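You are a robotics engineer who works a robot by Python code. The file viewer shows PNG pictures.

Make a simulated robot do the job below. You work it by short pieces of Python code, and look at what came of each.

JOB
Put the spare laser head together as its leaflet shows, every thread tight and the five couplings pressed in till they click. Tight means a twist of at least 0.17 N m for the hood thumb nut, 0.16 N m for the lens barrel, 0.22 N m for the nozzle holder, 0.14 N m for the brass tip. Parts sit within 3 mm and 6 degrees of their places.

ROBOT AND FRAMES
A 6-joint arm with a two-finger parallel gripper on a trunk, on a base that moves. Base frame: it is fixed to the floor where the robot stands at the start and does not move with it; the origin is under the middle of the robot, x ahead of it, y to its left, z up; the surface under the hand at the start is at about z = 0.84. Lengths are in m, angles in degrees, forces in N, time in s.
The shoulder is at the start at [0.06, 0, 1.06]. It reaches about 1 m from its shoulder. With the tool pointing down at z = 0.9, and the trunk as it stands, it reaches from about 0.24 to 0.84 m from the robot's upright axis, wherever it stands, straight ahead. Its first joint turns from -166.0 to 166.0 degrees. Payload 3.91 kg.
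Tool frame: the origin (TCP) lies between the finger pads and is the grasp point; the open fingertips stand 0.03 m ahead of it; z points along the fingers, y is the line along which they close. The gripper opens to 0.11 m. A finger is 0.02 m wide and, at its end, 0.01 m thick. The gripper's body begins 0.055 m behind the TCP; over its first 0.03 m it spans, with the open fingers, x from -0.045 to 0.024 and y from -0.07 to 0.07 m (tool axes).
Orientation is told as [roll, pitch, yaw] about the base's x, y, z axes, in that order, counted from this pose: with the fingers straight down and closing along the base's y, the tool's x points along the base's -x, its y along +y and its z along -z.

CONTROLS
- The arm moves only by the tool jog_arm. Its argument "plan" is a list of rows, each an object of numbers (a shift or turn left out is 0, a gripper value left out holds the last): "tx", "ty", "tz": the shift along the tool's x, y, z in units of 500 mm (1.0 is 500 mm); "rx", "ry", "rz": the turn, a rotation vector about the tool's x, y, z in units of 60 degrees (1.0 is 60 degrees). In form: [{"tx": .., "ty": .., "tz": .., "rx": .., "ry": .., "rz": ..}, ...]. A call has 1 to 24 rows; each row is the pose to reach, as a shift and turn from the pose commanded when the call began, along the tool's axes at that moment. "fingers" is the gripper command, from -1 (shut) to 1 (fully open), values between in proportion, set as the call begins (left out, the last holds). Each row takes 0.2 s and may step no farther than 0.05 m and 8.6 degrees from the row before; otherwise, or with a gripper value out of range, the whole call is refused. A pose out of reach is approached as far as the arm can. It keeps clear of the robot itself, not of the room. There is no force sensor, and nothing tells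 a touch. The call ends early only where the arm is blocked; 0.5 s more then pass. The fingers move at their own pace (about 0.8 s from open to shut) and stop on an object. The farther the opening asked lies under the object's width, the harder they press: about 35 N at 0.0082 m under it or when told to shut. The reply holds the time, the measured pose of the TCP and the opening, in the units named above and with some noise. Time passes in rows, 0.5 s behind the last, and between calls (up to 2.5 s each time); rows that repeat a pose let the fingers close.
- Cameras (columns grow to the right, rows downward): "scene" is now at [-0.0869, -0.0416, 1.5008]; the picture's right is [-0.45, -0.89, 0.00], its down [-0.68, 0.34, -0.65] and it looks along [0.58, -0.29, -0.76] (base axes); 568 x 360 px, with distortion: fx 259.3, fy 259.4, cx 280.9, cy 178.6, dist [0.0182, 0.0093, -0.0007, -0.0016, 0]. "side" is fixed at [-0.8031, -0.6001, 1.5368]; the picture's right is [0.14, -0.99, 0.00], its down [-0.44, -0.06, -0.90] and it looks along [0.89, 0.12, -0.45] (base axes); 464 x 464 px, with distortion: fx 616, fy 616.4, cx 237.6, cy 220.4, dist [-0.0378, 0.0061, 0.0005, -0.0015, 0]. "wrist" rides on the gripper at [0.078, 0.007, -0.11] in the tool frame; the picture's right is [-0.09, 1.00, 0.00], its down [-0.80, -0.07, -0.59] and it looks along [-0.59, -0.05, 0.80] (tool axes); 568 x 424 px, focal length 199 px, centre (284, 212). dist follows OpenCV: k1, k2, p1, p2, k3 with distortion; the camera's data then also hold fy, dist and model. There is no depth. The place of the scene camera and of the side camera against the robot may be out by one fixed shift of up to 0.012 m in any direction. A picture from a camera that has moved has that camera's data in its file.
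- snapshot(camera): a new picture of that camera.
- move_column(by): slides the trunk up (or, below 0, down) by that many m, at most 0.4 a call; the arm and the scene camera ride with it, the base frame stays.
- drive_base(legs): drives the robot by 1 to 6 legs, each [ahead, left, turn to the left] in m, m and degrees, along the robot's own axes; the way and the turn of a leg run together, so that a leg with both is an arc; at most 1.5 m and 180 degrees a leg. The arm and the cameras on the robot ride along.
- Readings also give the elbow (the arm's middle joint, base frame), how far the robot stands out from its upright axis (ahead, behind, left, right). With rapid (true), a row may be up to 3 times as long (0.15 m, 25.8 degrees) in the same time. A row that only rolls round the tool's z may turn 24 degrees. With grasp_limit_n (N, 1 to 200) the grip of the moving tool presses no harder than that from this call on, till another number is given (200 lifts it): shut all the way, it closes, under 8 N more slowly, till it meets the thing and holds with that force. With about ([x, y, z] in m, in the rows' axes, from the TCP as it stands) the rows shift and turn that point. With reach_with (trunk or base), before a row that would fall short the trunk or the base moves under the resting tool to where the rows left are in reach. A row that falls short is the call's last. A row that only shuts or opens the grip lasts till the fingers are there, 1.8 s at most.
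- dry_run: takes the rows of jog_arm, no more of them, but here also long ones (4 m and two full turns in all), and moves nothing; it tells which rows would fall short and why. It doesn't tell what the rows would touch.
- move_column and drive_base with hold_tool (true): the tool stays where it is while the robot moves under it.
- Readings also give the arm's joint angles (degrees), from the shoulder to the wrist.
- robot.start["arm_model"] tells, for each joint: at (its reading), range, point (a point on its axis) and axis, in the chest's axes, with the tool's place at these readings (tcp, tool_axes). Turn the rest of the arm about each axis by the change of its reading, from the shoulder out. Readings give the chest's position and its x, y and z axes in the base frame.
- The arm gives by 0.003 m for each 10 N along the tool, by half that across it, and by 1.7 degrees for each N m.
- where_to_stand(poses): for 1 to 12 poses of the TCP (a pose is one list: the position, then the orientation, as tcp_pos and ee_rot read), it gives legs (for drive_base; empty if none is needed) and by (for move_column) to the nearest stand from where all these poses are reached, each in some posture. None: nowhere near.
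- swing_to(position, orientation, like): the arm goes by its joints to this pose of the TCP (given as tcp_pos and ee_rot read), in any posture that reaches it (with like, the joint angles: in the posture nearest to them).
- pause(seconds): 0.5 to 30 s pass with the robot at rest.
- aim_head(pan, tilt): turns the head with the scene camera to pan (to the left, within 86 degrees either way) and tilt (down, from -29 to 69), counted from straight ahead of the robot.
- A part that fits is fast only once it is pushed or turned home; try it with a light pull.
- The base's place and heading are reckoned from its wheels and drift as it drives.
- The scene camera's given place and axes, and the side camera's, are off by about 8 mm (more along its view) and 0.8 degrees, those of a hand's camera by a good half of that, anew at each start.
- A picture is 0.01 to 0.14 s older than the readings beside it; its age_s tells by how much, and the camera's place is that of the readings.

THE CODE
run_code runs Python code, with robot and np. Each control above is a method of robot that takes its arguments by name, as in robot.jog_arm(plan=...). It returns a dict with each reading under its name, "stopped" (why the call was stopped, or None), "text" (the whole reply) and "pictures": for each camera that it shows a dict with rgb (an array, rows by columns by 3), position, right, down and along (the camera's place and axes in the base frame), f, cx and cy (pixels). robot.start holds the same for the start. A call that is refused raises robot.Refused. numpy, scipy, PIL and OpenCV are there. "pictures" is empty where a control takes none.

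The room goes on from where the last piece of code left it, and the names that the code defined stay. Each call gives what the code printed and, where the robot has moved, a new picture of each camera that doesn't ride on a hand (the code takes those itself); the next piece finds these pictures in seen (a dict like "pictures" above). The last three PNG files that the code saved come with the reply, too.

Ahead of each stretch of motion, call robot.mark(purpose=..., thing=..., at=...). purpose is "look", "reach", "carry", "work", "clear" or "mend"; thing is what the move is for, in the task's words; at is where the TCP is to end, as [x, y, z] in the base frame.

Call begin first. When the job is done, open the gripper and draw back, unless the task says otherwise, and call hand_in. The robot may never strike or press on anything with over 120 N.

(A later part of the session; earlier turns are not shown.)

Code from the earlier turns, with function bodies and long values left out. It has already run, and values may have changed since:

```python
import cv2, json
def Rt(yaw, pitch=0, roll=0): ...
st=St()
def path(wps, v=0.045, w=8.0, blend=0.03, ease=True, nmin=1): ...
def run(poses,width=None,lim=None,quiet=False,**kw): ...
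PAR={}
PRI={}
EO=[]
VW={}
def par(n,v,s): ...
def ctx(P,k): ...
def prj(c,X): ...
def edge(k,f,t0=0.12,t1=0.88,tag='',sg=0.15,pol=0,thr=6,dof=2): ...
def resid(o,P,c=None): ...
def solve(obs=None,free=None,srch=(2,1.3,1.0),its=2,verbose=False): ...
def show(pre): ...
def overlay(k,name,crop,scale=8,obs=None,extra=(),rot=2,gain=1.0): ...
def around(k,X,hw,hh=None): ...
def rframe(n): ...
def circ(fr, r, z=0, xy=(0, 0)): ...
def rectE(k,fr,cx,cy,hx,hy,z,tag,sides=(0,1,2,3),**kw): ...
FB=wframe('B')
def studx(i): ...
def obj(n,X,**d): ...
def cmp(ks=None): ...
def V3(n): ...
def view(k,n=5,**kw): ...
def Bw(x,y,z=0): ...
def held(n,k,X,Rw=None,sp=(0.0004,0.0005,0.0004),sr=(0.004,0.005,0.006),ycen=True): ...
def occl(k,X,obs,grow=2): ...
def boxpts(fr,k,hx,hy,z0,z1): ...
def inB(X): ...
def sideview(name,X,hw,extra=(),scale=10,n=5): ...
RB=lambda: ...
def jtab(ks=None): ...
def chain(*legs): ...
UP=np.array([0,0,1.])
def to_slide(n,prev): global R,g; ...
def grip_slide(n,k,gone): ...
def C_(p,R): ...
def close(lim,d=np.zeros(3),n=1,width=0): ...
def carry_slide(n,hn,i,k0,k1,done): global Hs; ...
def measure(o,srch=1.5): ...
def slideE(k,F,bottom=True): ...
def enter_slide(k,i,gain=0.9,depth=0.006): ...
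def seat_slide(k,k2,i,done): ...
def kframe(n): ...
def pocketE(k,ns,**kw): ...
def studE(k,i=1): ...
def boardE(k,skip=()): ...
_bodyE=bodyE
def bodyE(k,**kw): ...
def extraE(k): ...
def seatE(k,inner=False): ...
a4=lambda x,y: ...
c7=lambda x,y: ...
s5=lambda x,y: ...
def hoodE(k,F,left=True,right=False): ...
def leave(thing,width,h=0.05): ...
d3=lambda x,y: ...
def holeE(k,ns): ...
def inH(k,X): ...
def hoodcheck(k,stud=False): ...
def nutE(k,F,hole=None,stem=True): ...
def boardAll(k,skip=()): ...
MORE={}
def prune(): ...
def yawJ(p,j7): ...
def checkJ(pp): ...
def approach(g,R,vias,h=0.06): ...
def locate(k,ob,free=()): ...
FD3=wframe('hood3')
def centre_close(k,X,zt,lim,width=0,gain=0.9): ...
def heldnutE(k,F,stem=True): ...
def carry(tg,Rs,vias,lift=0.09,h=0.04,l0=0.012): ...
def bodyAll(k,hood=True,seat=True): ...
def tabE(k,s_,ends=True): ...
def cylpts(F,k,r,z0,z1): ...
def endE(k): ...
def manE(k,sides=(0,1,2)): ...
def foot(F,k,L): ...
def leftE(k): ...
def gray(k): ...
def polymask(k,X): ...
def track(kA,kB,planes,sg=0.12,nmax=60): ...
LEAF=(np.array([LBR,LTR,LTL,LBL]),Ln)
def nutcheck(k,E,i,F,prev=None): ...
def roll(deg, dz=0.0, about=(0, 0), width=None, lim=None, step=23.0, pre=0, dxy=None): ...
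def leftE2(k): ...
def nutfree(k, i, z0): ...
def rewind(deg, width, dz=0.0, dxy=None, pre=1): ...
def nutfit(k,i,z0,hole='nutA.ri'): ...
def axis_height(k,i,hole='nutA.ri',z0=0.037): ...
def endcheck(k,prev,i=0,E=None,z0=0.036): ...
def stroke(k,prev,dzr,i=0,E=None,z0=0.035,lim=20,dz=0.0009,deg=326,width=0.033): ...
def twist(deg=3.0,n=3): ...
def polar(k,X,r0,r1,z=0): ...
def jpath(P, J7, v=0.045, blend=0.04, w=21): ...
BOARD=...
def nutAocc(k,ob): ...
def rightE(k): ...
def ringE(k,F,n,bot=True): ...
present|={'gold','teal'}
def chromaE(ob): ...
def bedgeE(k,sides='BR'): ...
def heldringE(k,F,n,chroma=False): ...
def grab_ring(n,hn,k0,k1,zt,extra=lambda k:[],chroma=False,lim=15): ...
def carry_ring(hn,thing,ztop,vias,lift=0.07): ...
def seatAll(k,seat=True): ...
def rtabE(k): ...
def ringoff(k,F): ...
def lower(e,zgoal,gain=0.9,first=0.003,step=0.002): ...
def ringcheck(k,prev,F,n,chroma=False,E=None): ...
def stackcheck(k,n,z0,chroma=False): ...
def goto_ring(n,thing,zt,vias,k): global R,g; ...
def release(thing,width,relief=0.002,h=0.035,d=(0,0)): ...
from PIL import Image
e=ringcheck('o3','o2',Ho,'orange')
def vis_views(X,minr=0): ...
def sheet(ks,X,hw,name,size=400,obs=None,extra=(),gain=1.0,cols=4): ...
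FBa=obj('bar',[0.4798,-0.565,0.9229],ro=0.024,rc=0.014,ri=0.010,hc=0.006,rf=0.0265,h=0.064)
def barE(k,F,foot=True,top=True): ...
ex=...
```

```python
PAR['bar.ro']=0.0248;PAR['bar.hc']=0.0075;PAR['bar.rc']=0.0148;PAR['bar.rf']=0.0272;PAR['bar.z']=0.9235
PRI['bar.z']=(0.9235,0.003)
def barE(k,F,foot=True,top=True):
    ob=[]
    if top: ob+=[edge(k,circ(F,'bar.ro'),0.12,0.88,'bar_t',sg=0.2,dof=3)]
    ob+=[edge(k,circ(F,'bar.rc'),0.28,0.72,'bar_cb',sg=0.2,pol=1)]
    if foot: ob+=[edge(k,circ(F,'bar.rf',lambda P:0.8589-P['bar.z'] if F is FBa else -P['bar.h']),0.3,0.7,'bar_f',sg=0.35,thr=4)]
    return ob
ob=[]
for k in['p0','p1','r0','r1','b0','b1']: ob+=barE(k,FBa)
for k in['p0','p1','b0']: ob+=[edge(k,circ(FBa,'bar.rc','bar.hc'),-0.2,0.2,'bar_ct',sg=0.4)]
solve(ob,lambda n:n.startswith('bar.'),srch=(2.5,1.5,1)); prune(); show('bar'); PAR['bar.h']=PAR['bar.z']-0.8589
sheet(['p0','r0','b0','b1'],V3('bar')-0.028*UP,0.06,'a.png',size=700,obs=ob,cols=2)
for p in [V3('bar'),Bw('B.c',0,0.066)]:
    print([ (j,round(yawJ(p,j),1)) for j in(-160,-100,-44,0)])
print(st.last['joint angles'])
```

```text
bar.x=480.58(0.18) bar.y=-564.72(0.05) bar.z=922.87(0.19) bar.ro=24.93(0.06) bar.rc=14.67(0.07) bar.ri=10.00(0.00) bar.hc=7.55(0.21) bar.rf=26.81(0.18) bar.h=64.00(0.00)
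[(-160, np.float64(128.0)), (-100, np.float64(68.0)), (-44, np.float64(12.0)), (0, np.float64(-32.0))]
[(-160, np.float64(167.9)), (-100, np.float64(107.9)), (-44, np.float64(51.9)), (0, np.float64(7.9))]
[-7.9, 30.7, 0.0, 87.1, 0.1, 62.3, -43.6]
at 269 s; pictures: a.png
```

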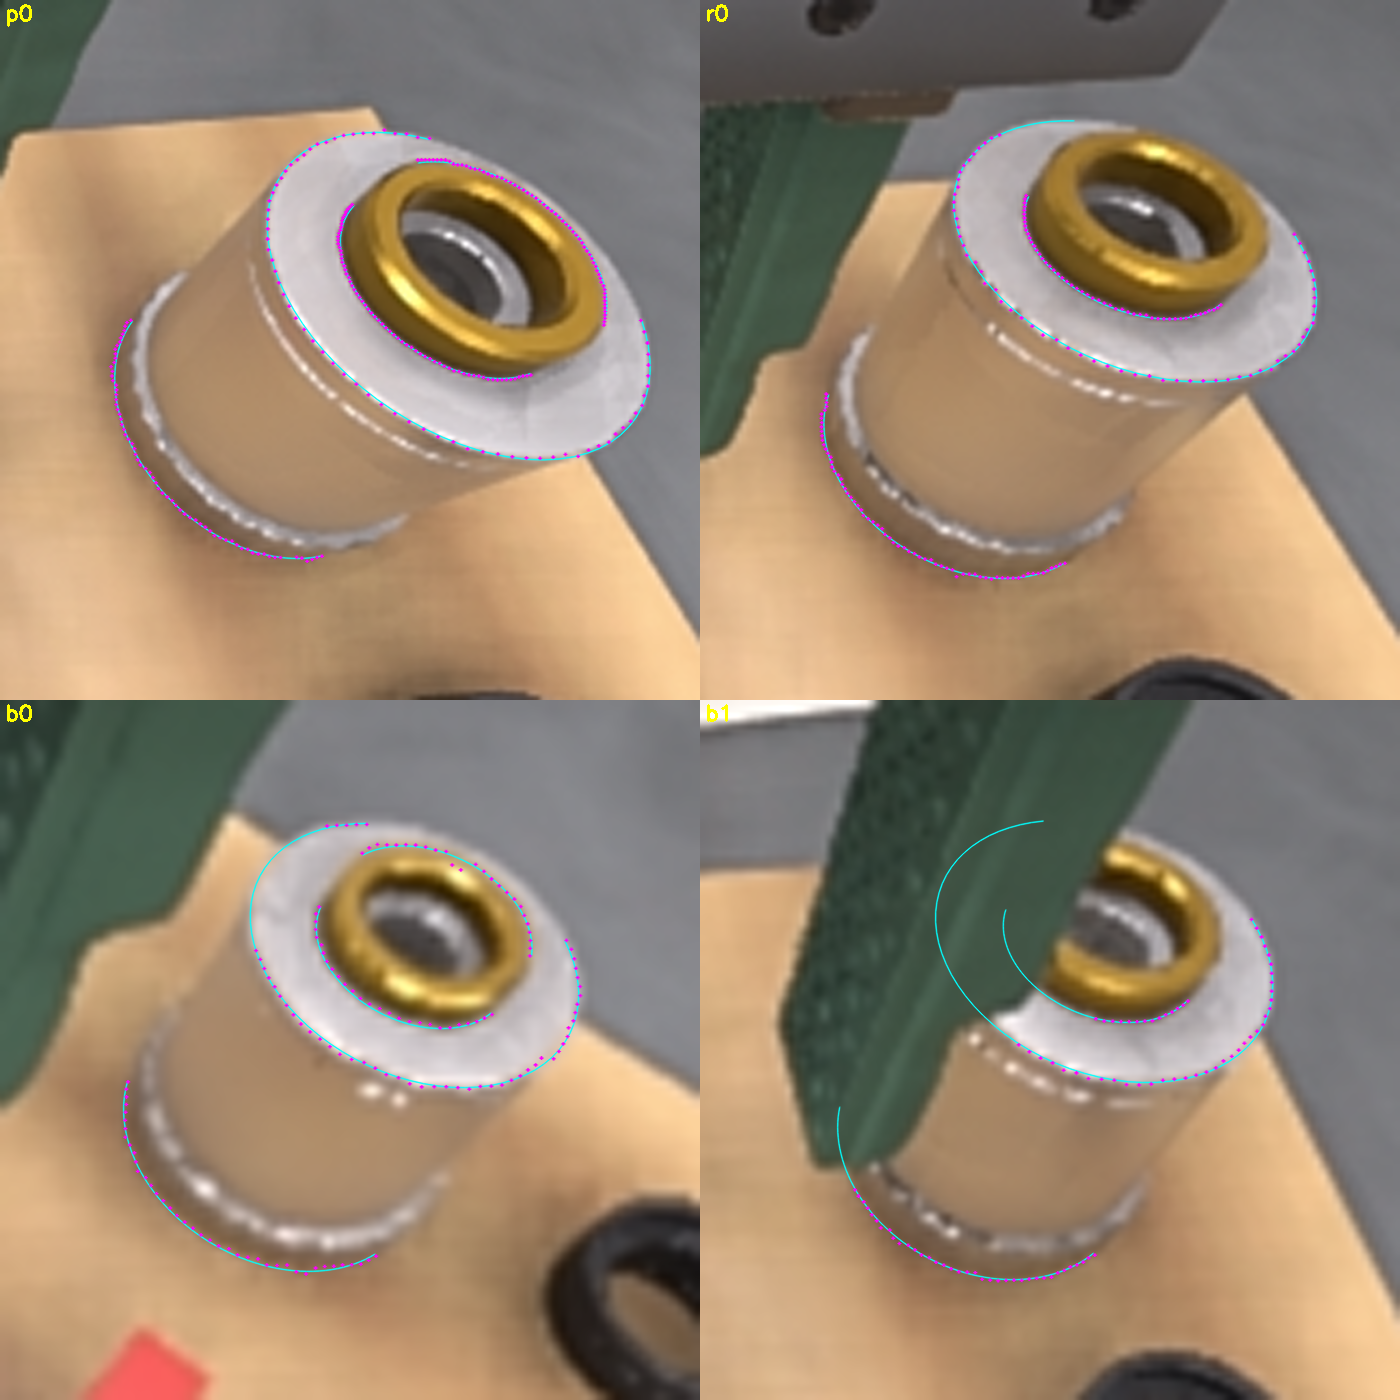

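```python
print(present,MORE.keys())
g=V3('bar')+0.005*UP; R=Rt(yawJ(g,-160))
robot.mark(purpose='reach',thing='lens barrel',at=g.tolist())
pp=chain(lambda:jpath([[0.385,-0.27,1.045],[0.36,-0.43,1.035],C_(g+0.06*UP,R)[0],C_(g+0.016*UP,R)[0]],[-80,-130,-160,-160]),lambda:path([C_(g,R)],v=0.008,ease=False))
checkJ(pp)
for p,R_ in pp: print(np.round(p,3),np.round(np.degrees(np.arctan2(-R_[1,0],-R_[0,0])),1))
```

```text
{'cred', 'cblue', 'cyel', 'cwhite', 'ceramic', 'cgreen'} dict_keys(['gold', 'teal'])
rows 15 J7 -160.0 -51.0 J3 min 49.0
[ 0.415 -0.178  1.038] 55.9
[ 0.402 -0.218  1.041] 63.5
[ 0.39  -0.258  1.043] 71.1
[ 0.381 -0.299  1.043] 78.9
[ 0.374 -0.34   1.041] 86.8
[ 0.368 -0.382  1.038] 94.6
[ 0.367 -0.423  1.034] 102.9
[ 0.386 -0.459  1.025] 109.0
[ 0.413 -0.489  1.014] 114.5
[ 0.44  -0.519  1.003] 119.9
[ 0.468 -0.549  0.993] 125.4
[ 0.481 -0.564  0.96 ] 128.0
[ 0.481 -0.564  0.943] 128.0
[ 0.481 -0.564  0.935] 128.0
[ 0.481 -0.564  0.927] 128.0
at 269 s; pictures: none, as the robot has not moved
```

```python
run(pp)
view('l0'); ob=boardAll('l0')+bedgeE('l0','BF'); occl('l0',cylpts(FBa,'l0',.028,0.008,-.064),ob); locate('l0',ob)
ho=barE('l0',FBa); solve(ho,lambda n:n in('bar.x','bar.y'),srch=(2,1)); show('bar')
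print(inH('l0',V3('bar'))*1e3); overlay('l0','a.png',(0,0,568,270),3);
```

```text
t 273.2 cmd [ 0.4811 -0.5644  0.9275] err mm [ 0.7 -0.1 -1. ] rot [ 0.14 -0.02 -0.2 ] w 0.0665 J7 -159.8 stop None
l0 true-cmd [-0.8  0.8 -0.9] [ 0.13 -0.01 -0.15] read-cmd [ 0.7 -0.1 -1. ] cam-cmd [-1.   1.1 -1.5]
bar.x=480.63(0.11) bar.y=-564.67(0.10) bar.z=922.87(0.19) bar.ro=24.93(0.06) bar.rc=14.67(0.07) bar.ri=10.00(0.00) bar.hc=7.55(0.21) bar.rf=26.81(0.18) bar.h=63.97(0.00)
[1.0771 0.3652 3.6835]
at 273 s; pictures: scene, side, a.png
```

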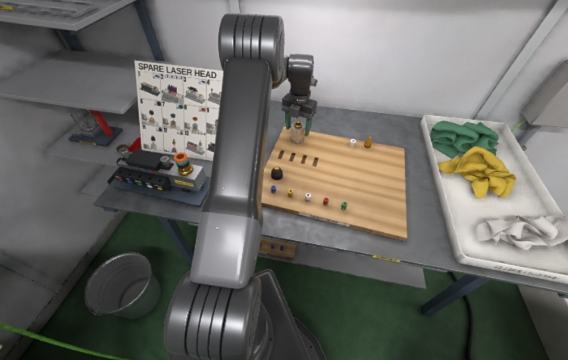

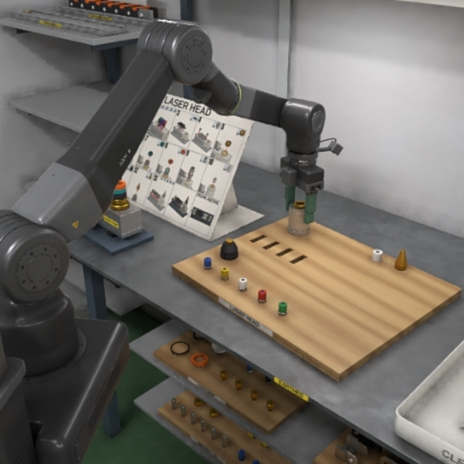

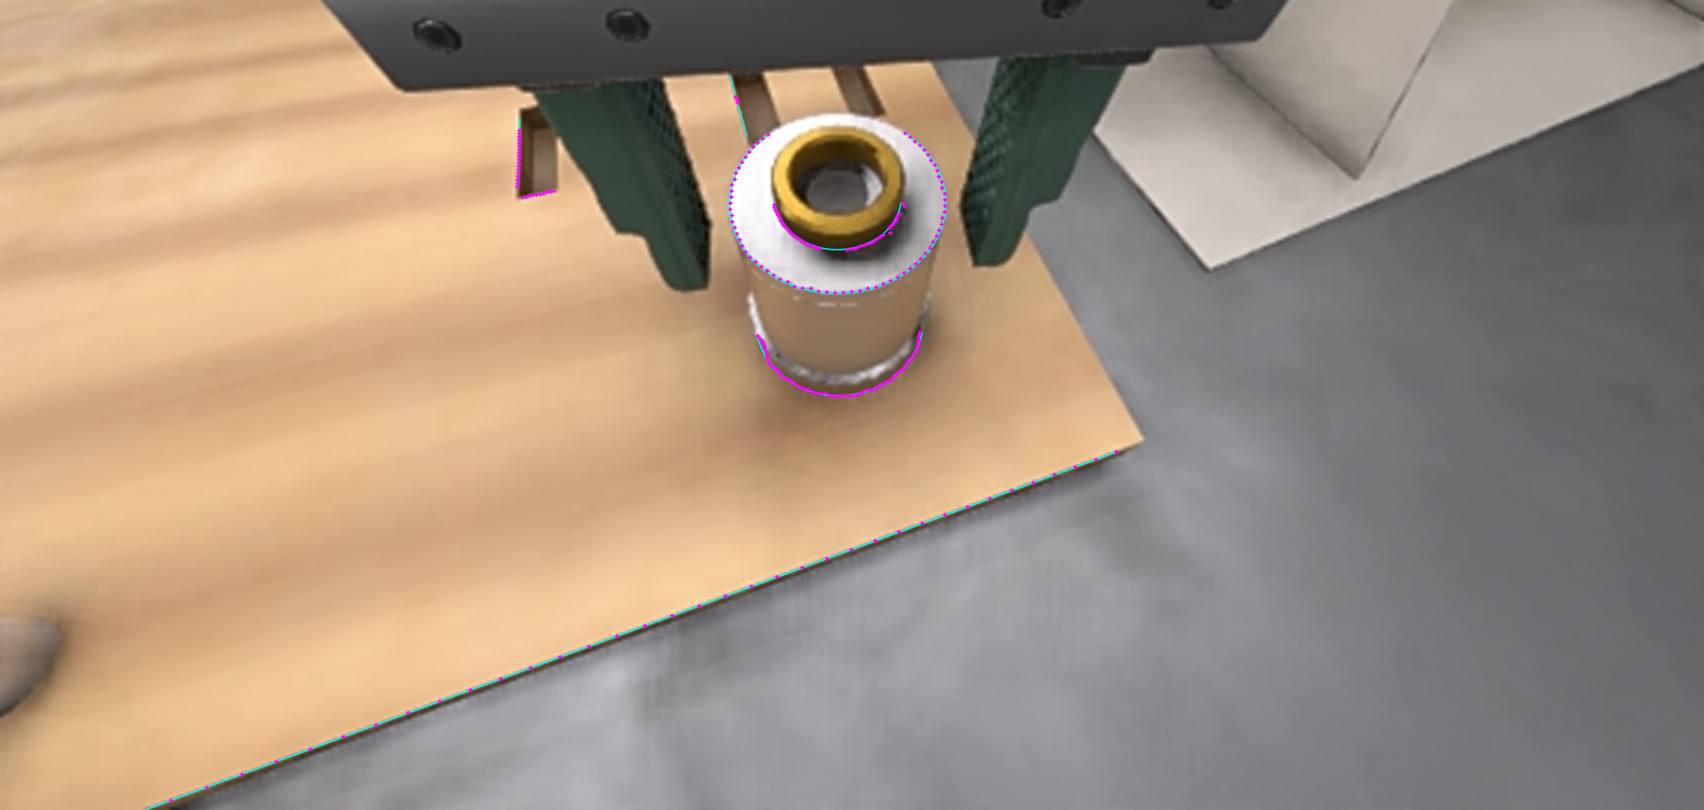

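```python
r=centre_close('l0',V3('bar'),0.0045,18)
view('l1'); ob=boardAll('l1')+bedgeE('l1','B'); occl('l1',cylpts(FBa,'l1',.028,0.008,-.064),ob); solve(ob,lambda m:m.startswith('l1.'),srch=(3,2,1))
ob+=track('l0','l1',[BOARD],sg=0.2); solve(ob,lambda m:m.startswith('l1.'),srch=(1,)); prune(); cmp(['l1']); VW['l1']['contact']=True
Hb=held('Hb','l1',V3('bar'),sp=(0.0006,0.0003,0.0003)); show('Hb')
def heldbarE(k,F,foot=True):
    ob=[edge(k,circ(F,'bar.ro'),0.31,0.69,'bar_t',sg=0.15),edge(k,circ(F,'bar.ro'),-0.17,0.17,'bar_tf',sg=0.15)]
    if foot: ob+=[edge(k,circ(F,'bar.rf',lambda P:-P['bar.h']),0.3,0.7,'bar_f',sg=0.25,thr=4)]
    for o in ob:o['nomask']=True
    return ob
ho=heldbarE('l1',Hb); solve(ho,lambda m:m.startswith('Hb.'),srch=(1.5,1)); show('Hb')
overlay('l1','b.png',(230,120,350,250),7,gain=1.1);
```

```text
t 274.2 cmd [ 0.4814 -0.5654  0.9283] err mm [-1.2 -0.1  0.9] rot [ 0.32  0.25 -0.3 ] w 0.0492 J7 -159.9 stop None
l1 true-cmd [-0.8  1.  -0.2] [ 0.3   0.3  -0.18] read-cmd [-1.2 -0.1  0.9] cam-cmd [-0.9  1.2 -0.1]
Hb.x=0.25(0.17) Hb.y=0.00(0.14) Hb.z=5.18(0.27) Hb.rx=0.00(0.17) Hb.ry=0.42(0.19) Hb.rz=0.00(0.21)
Hb.x=0.25(0.14) Hb.y=0.23(0.11) Hb.z=5.15(0.21) Hb.rx=0.03(0.18) Hb.ry=0.43(0.16) Hb.rz=-0.00(0.34)
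at 274 s; pictures: scene, side, b.png
```

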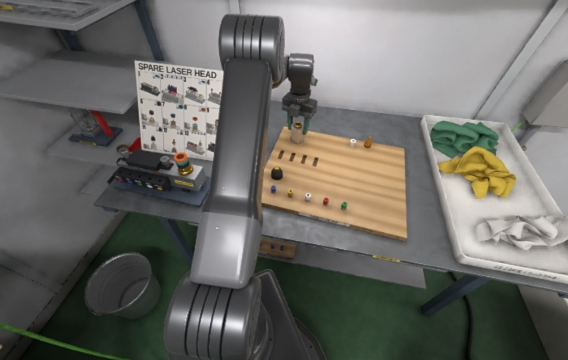

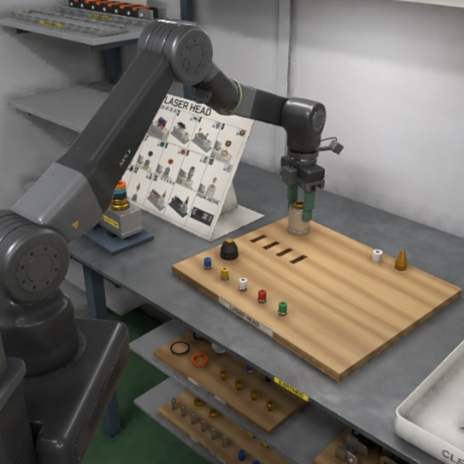

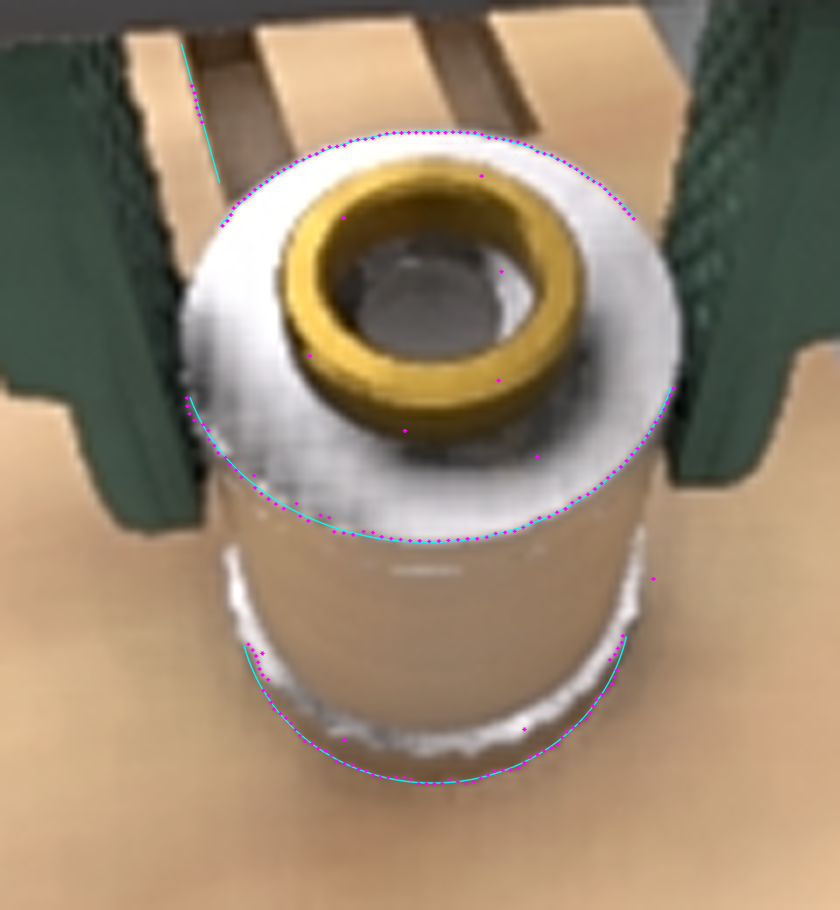

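```python
tg0=Bw('B.c',0,0.064+0.0625); Rs=Rt(yawJ(tg0,-160)); tg=tg0-Rs@V3('Hb')
robot.mark(purpose='carry',thing='lens barrel',at=(tg-0.055*UP).tolist())
p0=st.p.copy()
pp=chain(lambda:path([(p0+0.012*UP,st.R)],v=0.012,ease=False),
 lambda:jpath([p0+0.07*UP,[0.37,-0.43,1.06],[0.385,-0.27,1.085],tg+0.03*UP,C_(tg+0.008*UP,Rs)[0]],[-160]*5,w=8),
 lambda:path([C_(tg,Rs)],v=0.004,ease=False))
run(checkJ(pp))
def towerE(k):
    ob=_bodyE(k,slots=(),sides=(1,2,3))+manE(k,(1,2))
    occl(k,boxpts(FD3,k,.051,.027,.0155,-.005),ob,1)
    ob+=rectE(k,FD3,0,0,'D.hx','D.hy','D.h','hd',sg=0.3,t0=0.04,t1=0.96)+rtabE(k)
    for i in(0,1): occl(k,[Bw(studx(i)(PAR)+.0135*np.cos(a),.0135*np.sin(a),z) for a in np.arange(0,6.3,.4) for z in(.008,.035)],ob,1)
    return ob
def tower_occ(k,ob,levels):
    for r_,z0,z1 in levels: occl(k,[Bw(PAR['B.c']+r_*np.cos(a),r_*np.sin(a),z) for a in np.arange(0,6.3,.3) for z in(z0,z1)],ob,1)
view('l2'); ob=towerE('l2'); tower_occ('l2',ob,[(.0225,0,.012),(.0185,.012,.06)]); occl('l2',cylpts(Hb,'l2',.0275,0,-.064),ob)
ob+=[edge('l2',circ(FB,'B.ro',0,('B.c',0)),0.27,0.73,'seat_b',sg=0.3)]
locate('l2',ob)
ho=heldbarE('l2',Hb)
for o in ho: measure(o,1.5)
print('held residuals',[np.round(np.median(resid(o,PAR)),2) for o in ho if o['t'] is not None]); EO[:]=[o for o in EO if not any(o is h for h in ho)]
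print(foot(Hb,'l2',0.064)[0]*1e3-[1.5,0,0],foot(Hb,'l2',0.064)[1]); overlay('l2','a.png',(130,60,430,270),5,obs=ob+ho,gain=1.2);
```

```text
rows 16 J7 -160.0 -160.0 J3 min 48.0
t 278.4 cmd [ 0.4214 -0.1543  1.0521] err mm [ 0.1 -1.3 -1.8] rot [0.   0.   0.15] w 0.0495 J7 -160.2 stop None
l2 true-cmd [-0.6 -0.5 -0.9] [0.09 0.08 0.14] read-cmd [ 0.1 -1.3 -1.8] cam-cmd [-0.2  0.7 -1.1]
held residuals [np.float64(-0.13), np.float64(-0.26), np.float64(-0.02)]
[-0.0558 -0.2908 61.1801] [-0.24  0.24]
at 278 s; pictures: scene, side, a.png
```

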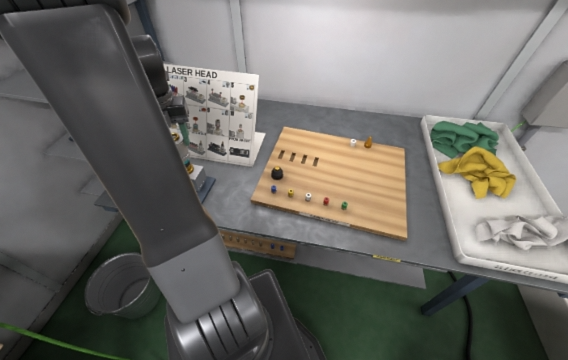

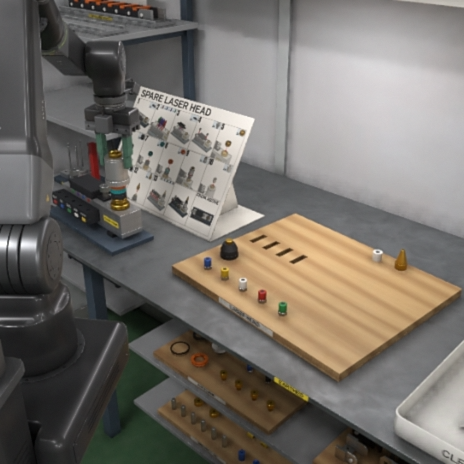

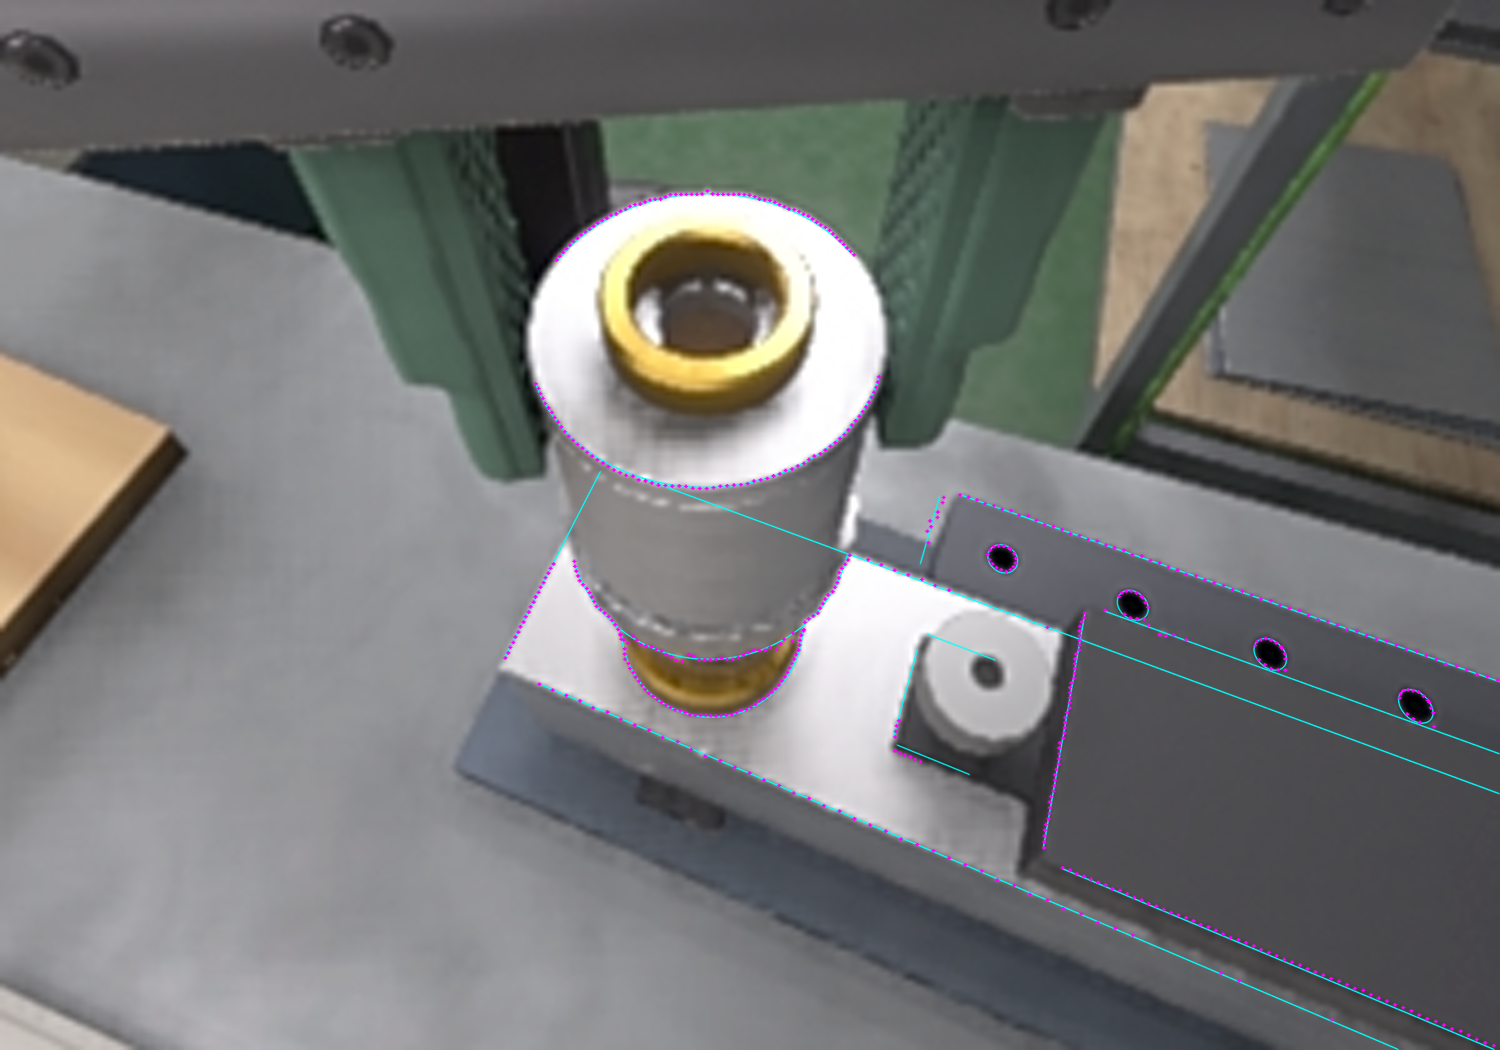

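```python
def barcheck(k,prev=None,F=None,show_=True):
    F=F or Hb
    view(k); ob=towerE(k); tower_occ(k,ob,[(.0275,0,.07)]); occl(k,cylpts(F,k,.0275,0,-.064),ob)
    solve(ob,lambda m:m.startswith(k+'.'),srch=(3,2,1))
    if prev: ob+=track(prev,k,[LEAF]); solve(ob,lambda m:m.startswith(k+'.'),srch=(1,))
    prune(); cmp([k])
    ho=heldbarE(k,F)
    for o in ho: measure(o,1.5)
    print('held residuals',[np.round(np.median(resid(o,PAR)),2) for o in ho if o['t'] is not None]); EO[:]=[o for o in EO if not any(o is h for h in ho)]
    e,tl=foot(F,k,0.064); e=e-[PAR['B.c'],0,0]; print(k,'foot',e*1e3,tl); overlay(k,'a.png',(130,60,430,270),5,obs=ob+ho,gain=1.2); return e
p0=st.p+RB()@np.array([0,0.0002,0])
run([(p0-z*UP,st.R) for z in(0.003,0.009,0.018,0.028,0.037,0.043,0.0455)])
e=barcheck('l3')
```

```text
t 280.1 cmd [ 0.4213 -0.1541  1.0066] err mm [-0.7 -0.4  0.5] rot [0.   0.   0.15] w 0.0495 J7 -160.2 stop None
l3 true-cmd [-0.9 -0.5  1. ] [0.06 0.08 0.13] read-cmd [-0.7 -0.4  0.5] cam-cmd [-0.4  0.8  1.4]
held residuals [np.float64(-0.12), np.float64(-0.25), np.float64(-0.16)]
l3 foot [-0.1217  0.0792 17.6271] [-0.22  0.27]
at 280 s; pictures: scene, side, a.png
```

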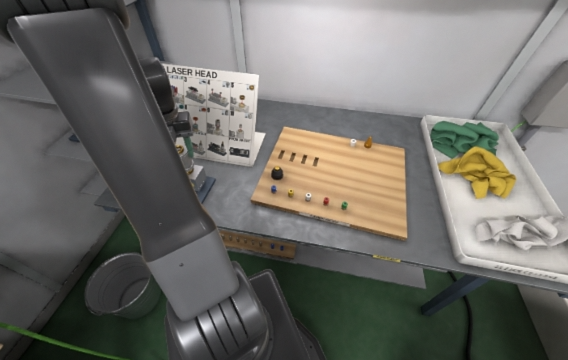

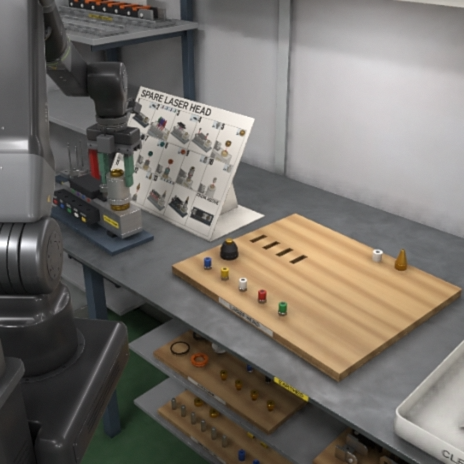

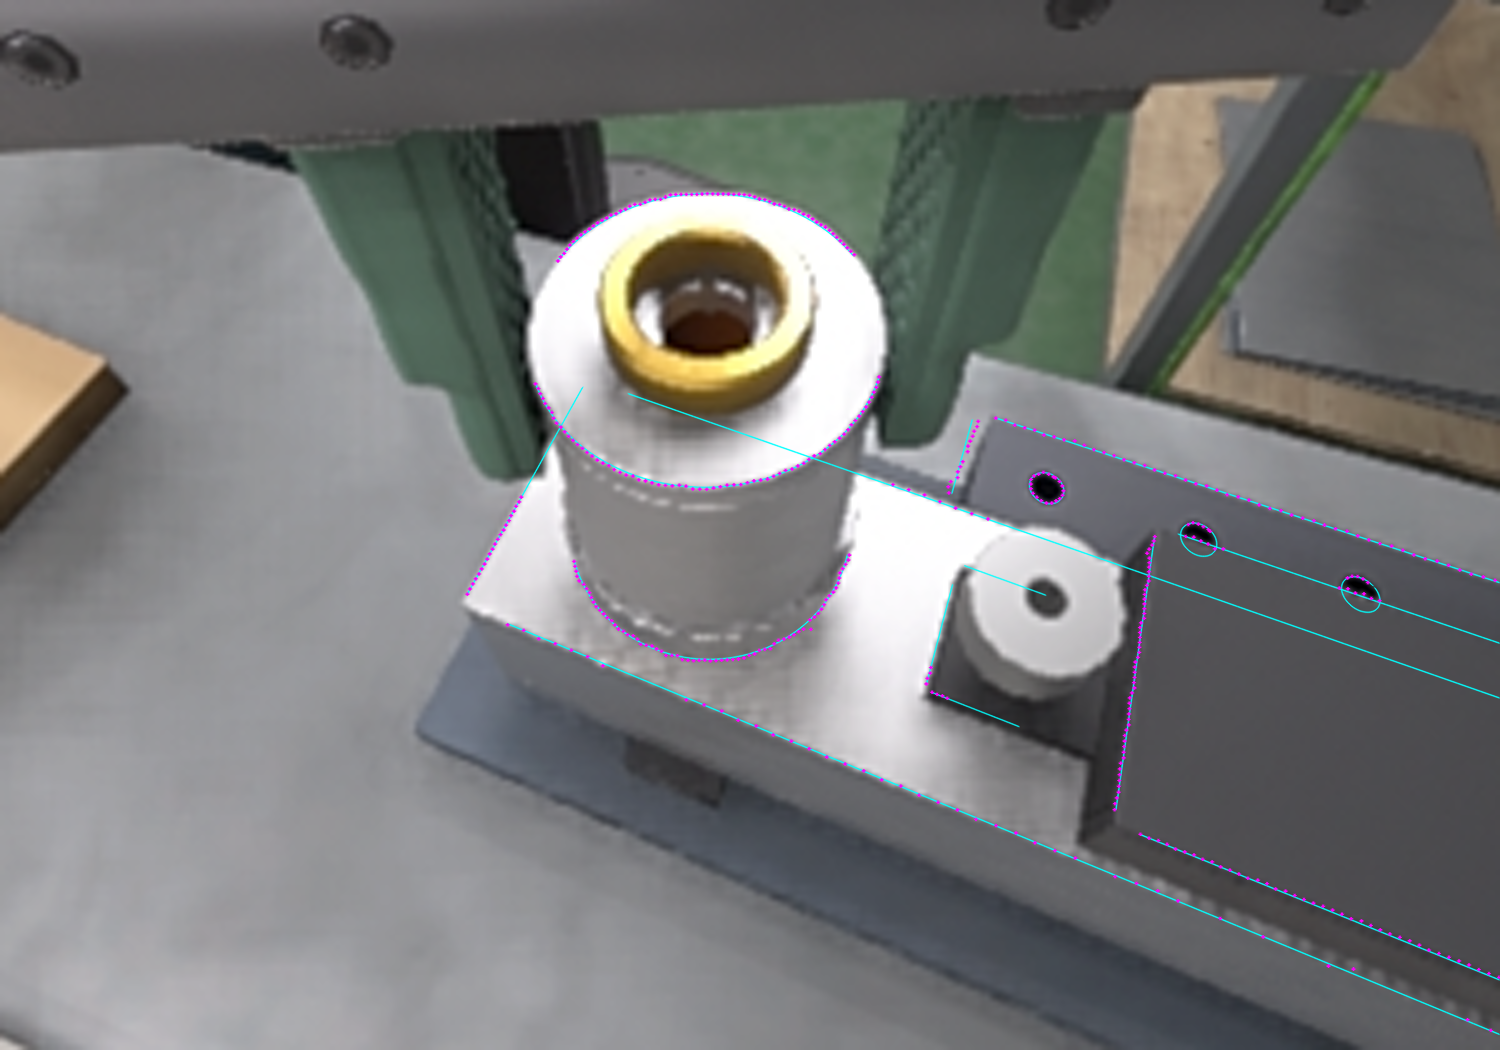

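```python
p0=st.p.copy()
run([(p0-z*UP,st.R) for z in(0.002,0.0045,0.007,0.0095,0.0118)])
e=barcheck('l4')
```

```text
t 281.4 cmd [ 0.4213 -0.1541  0.9948] err mm [-0.1 -0.9 -0. ] rot [ 0.08 -0.12  0.15] w 0.0496 J7 -160.2 stop None
l4 true-cmd [-0.7 -0.9  0.5] [ 0.05 -0.04  0.13] read-cmd [-0.1 -0.9 -0. ] cam-cmd [-1.6 -0.4  0.5]
held residuals [np.float64(-0.85), np.float64(0.24), np.float64(-0.27)]
l4 foot [-0.2784 -0.415   5.3303] [-0.29  0.36]
at 281 s; pictures: scene, side, a.png
```

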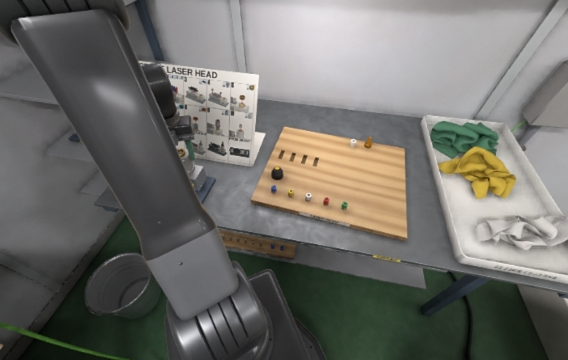

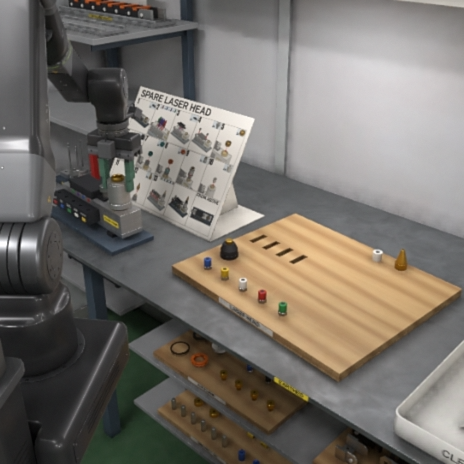

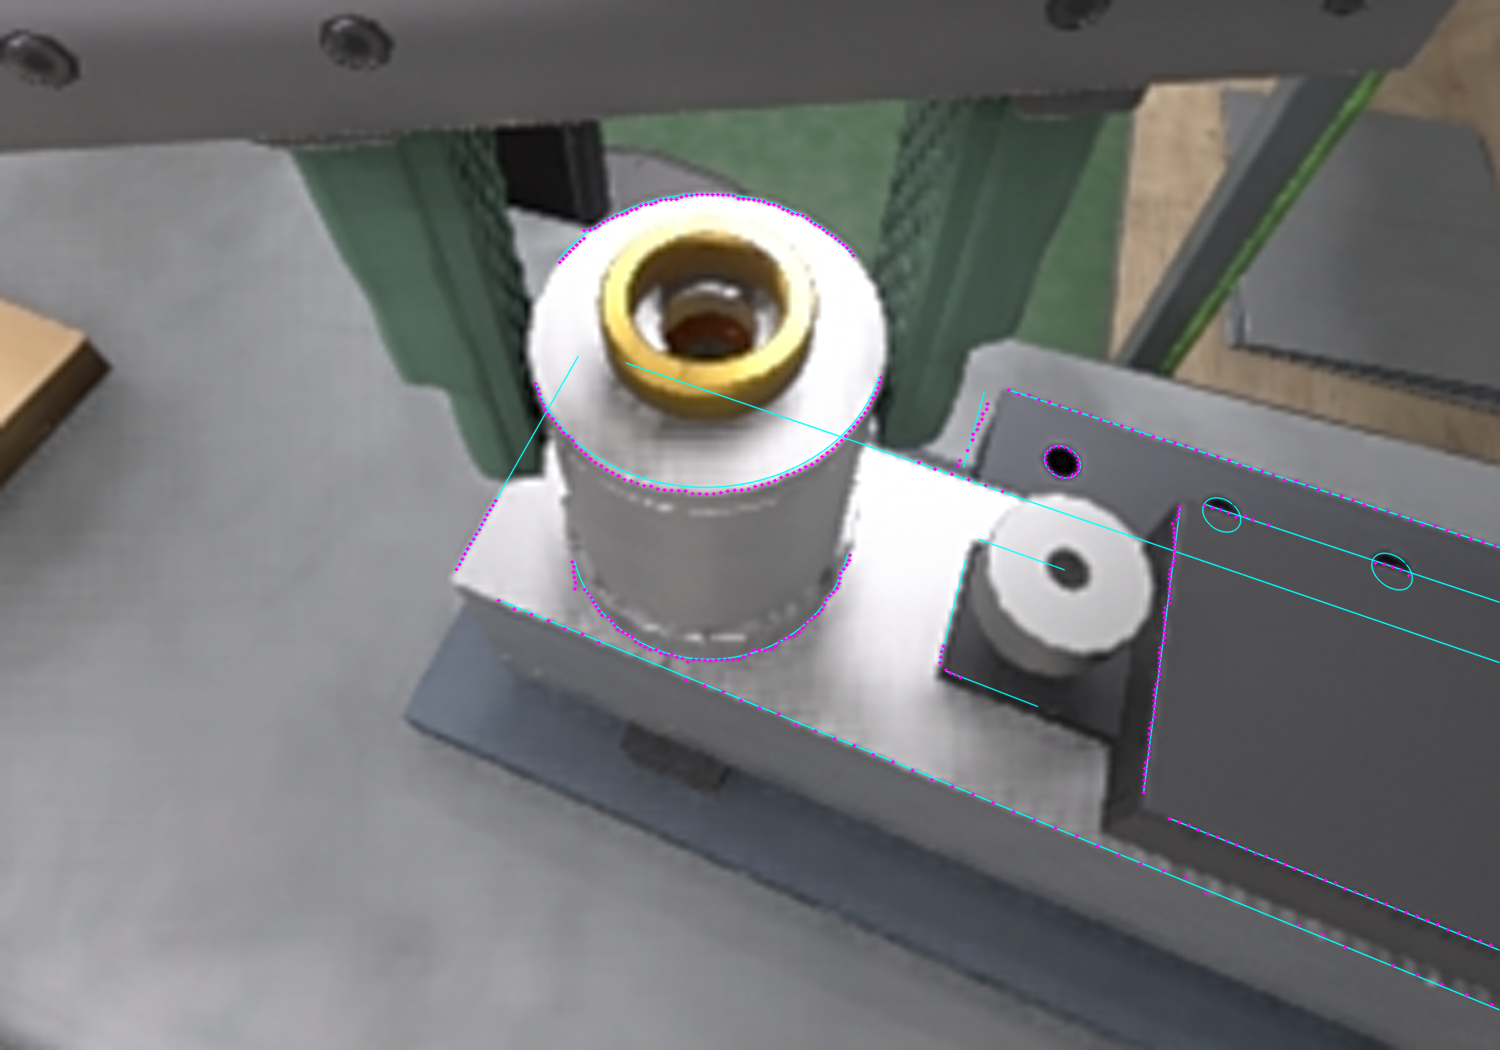

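```python
robot.mark(purpose='work',thing='lens barrel',at=(st.p-0.005*UP).tolist())
p0=st.p.copy()
run([(p0-z*UP,st.R) for z in(0.0015,0.003)])
def barfree(k,z0=0.068):
    n='Bf'+k; X=Bw('B.c',0,z0)
    for a,v,sg in zip('xyz',X,(.0003,.0003,.003)): par(n+'.'+a,v,sg)
    ho=heldbarE(k,rframe(n)); solve(ho,lambda m:m.startswith(n+'.'),srch=(3,2,1)); EO[:]=[o for o in EO if not any(o is h for h in ho)]
    print(k,'barrel top',(inB(V3(n))-[PAR['B.c'],0,0])*1e3,'in hand',inH(k,V3(n))*1e3); return inB(V3(n))[2],ho
def barlook(k,prev=None,z0=0.068,crop=(130,60,430,270)):
    view(k); ob=towerE(k); tower_occ(k,ob,[(.0275,0,.072)])
    solve(ob,lambda m:m.startswith(k+'.'),srch=(3,2,1))
    if prev: ob+=track(prev,k,[LEAF]); solve(ob,lambda m:m.startswith(k+'.'),srch=(1,))
    prune(); cmp([k]); VW[k]['contact']=True
    z,ho=barfree(k,z0); overlay(k,'a.png',crop,5,obs=ob+ho,gain=1.2); return z
barfree('l4',0.0695)
z=barlook('l5')
```

```text
t 282.0 cmd [ 0.4213 -0.1541  0.9918] err mm [-0.1 -0.9  3. ] rot [ 0.08 -0.12  0.15] w 0.0495 J7 -160.2 stop None
l4 barrel top [-0.2156 -0.4588 69.3283] in hand [0.8282 0.0896 5.1551]
l5 true-cmd [-0.7 -0.9  3.5] [ 0.05 -0.05  0.13] read-cmd [-0.1 -0.9  3. ] cam-cmd [-1.7 -0.4  3.5]
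l5 barrel top [-0.2405 -0.4802 69.2409] in hand [0.8286 0.1482 5.2101]
at 282 s; pictures: scene, side, a.png
```

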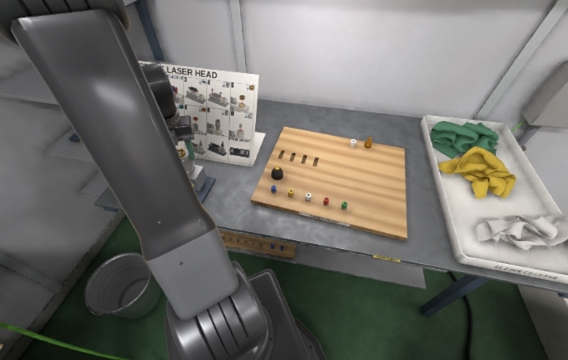

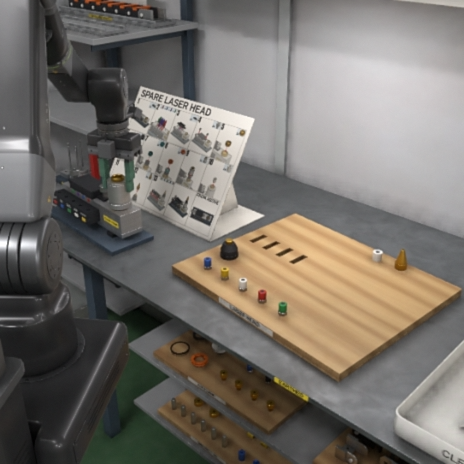

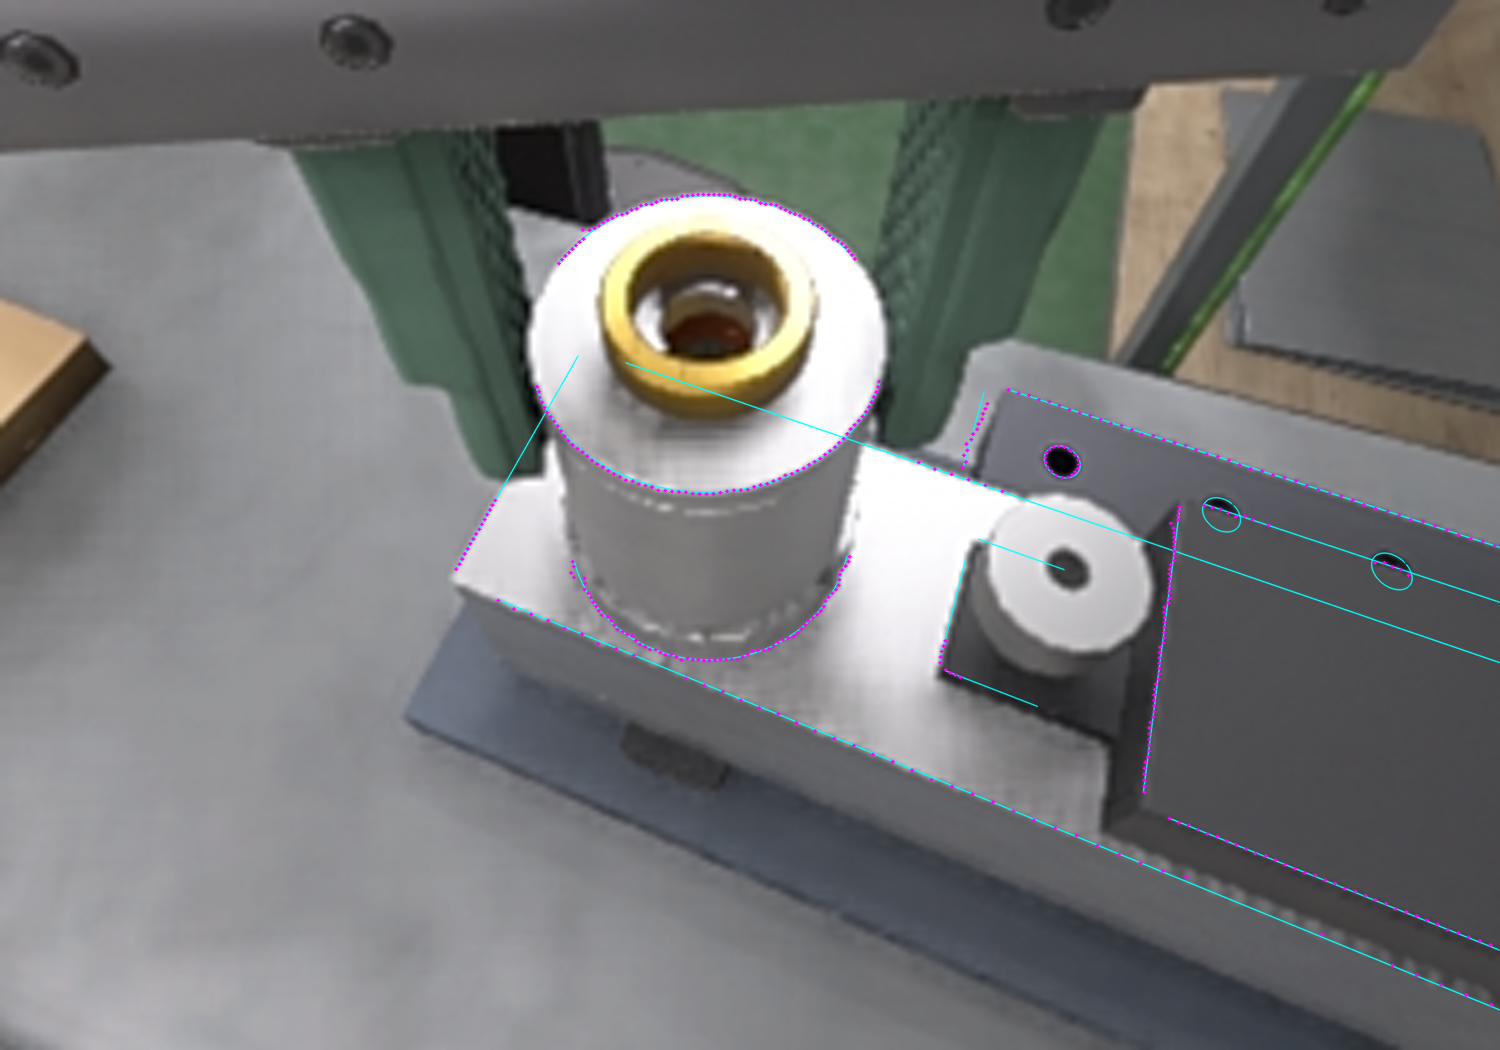

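```python
roll(325,dz=0.0003,about=(0.0006,0.0001))
z=barlook('l6',None,0.068,crop=(130,60,430,270))
```

```text
t 285.5 roll 325 cmd [ 0.4212 -0.1545  0.9915] err mm [-0.4 -0.8  1.7] rot [0.   0.   0.15] w 0.0495 J7 164.9 stop None
l6 true-cmd [-0.7 -0.6  2.5] [ 0.1  -0.01  0.07] read-cmd [-0.4 -0.8  1.7] cam-cmd [-1.2  0.1  2.5]
l6 barrel top [-0.0672 -0.1298 67.4117] in hand [0.6792 0.1119 5.7687]
at 285 s; pictures: scene, side, a.png
```

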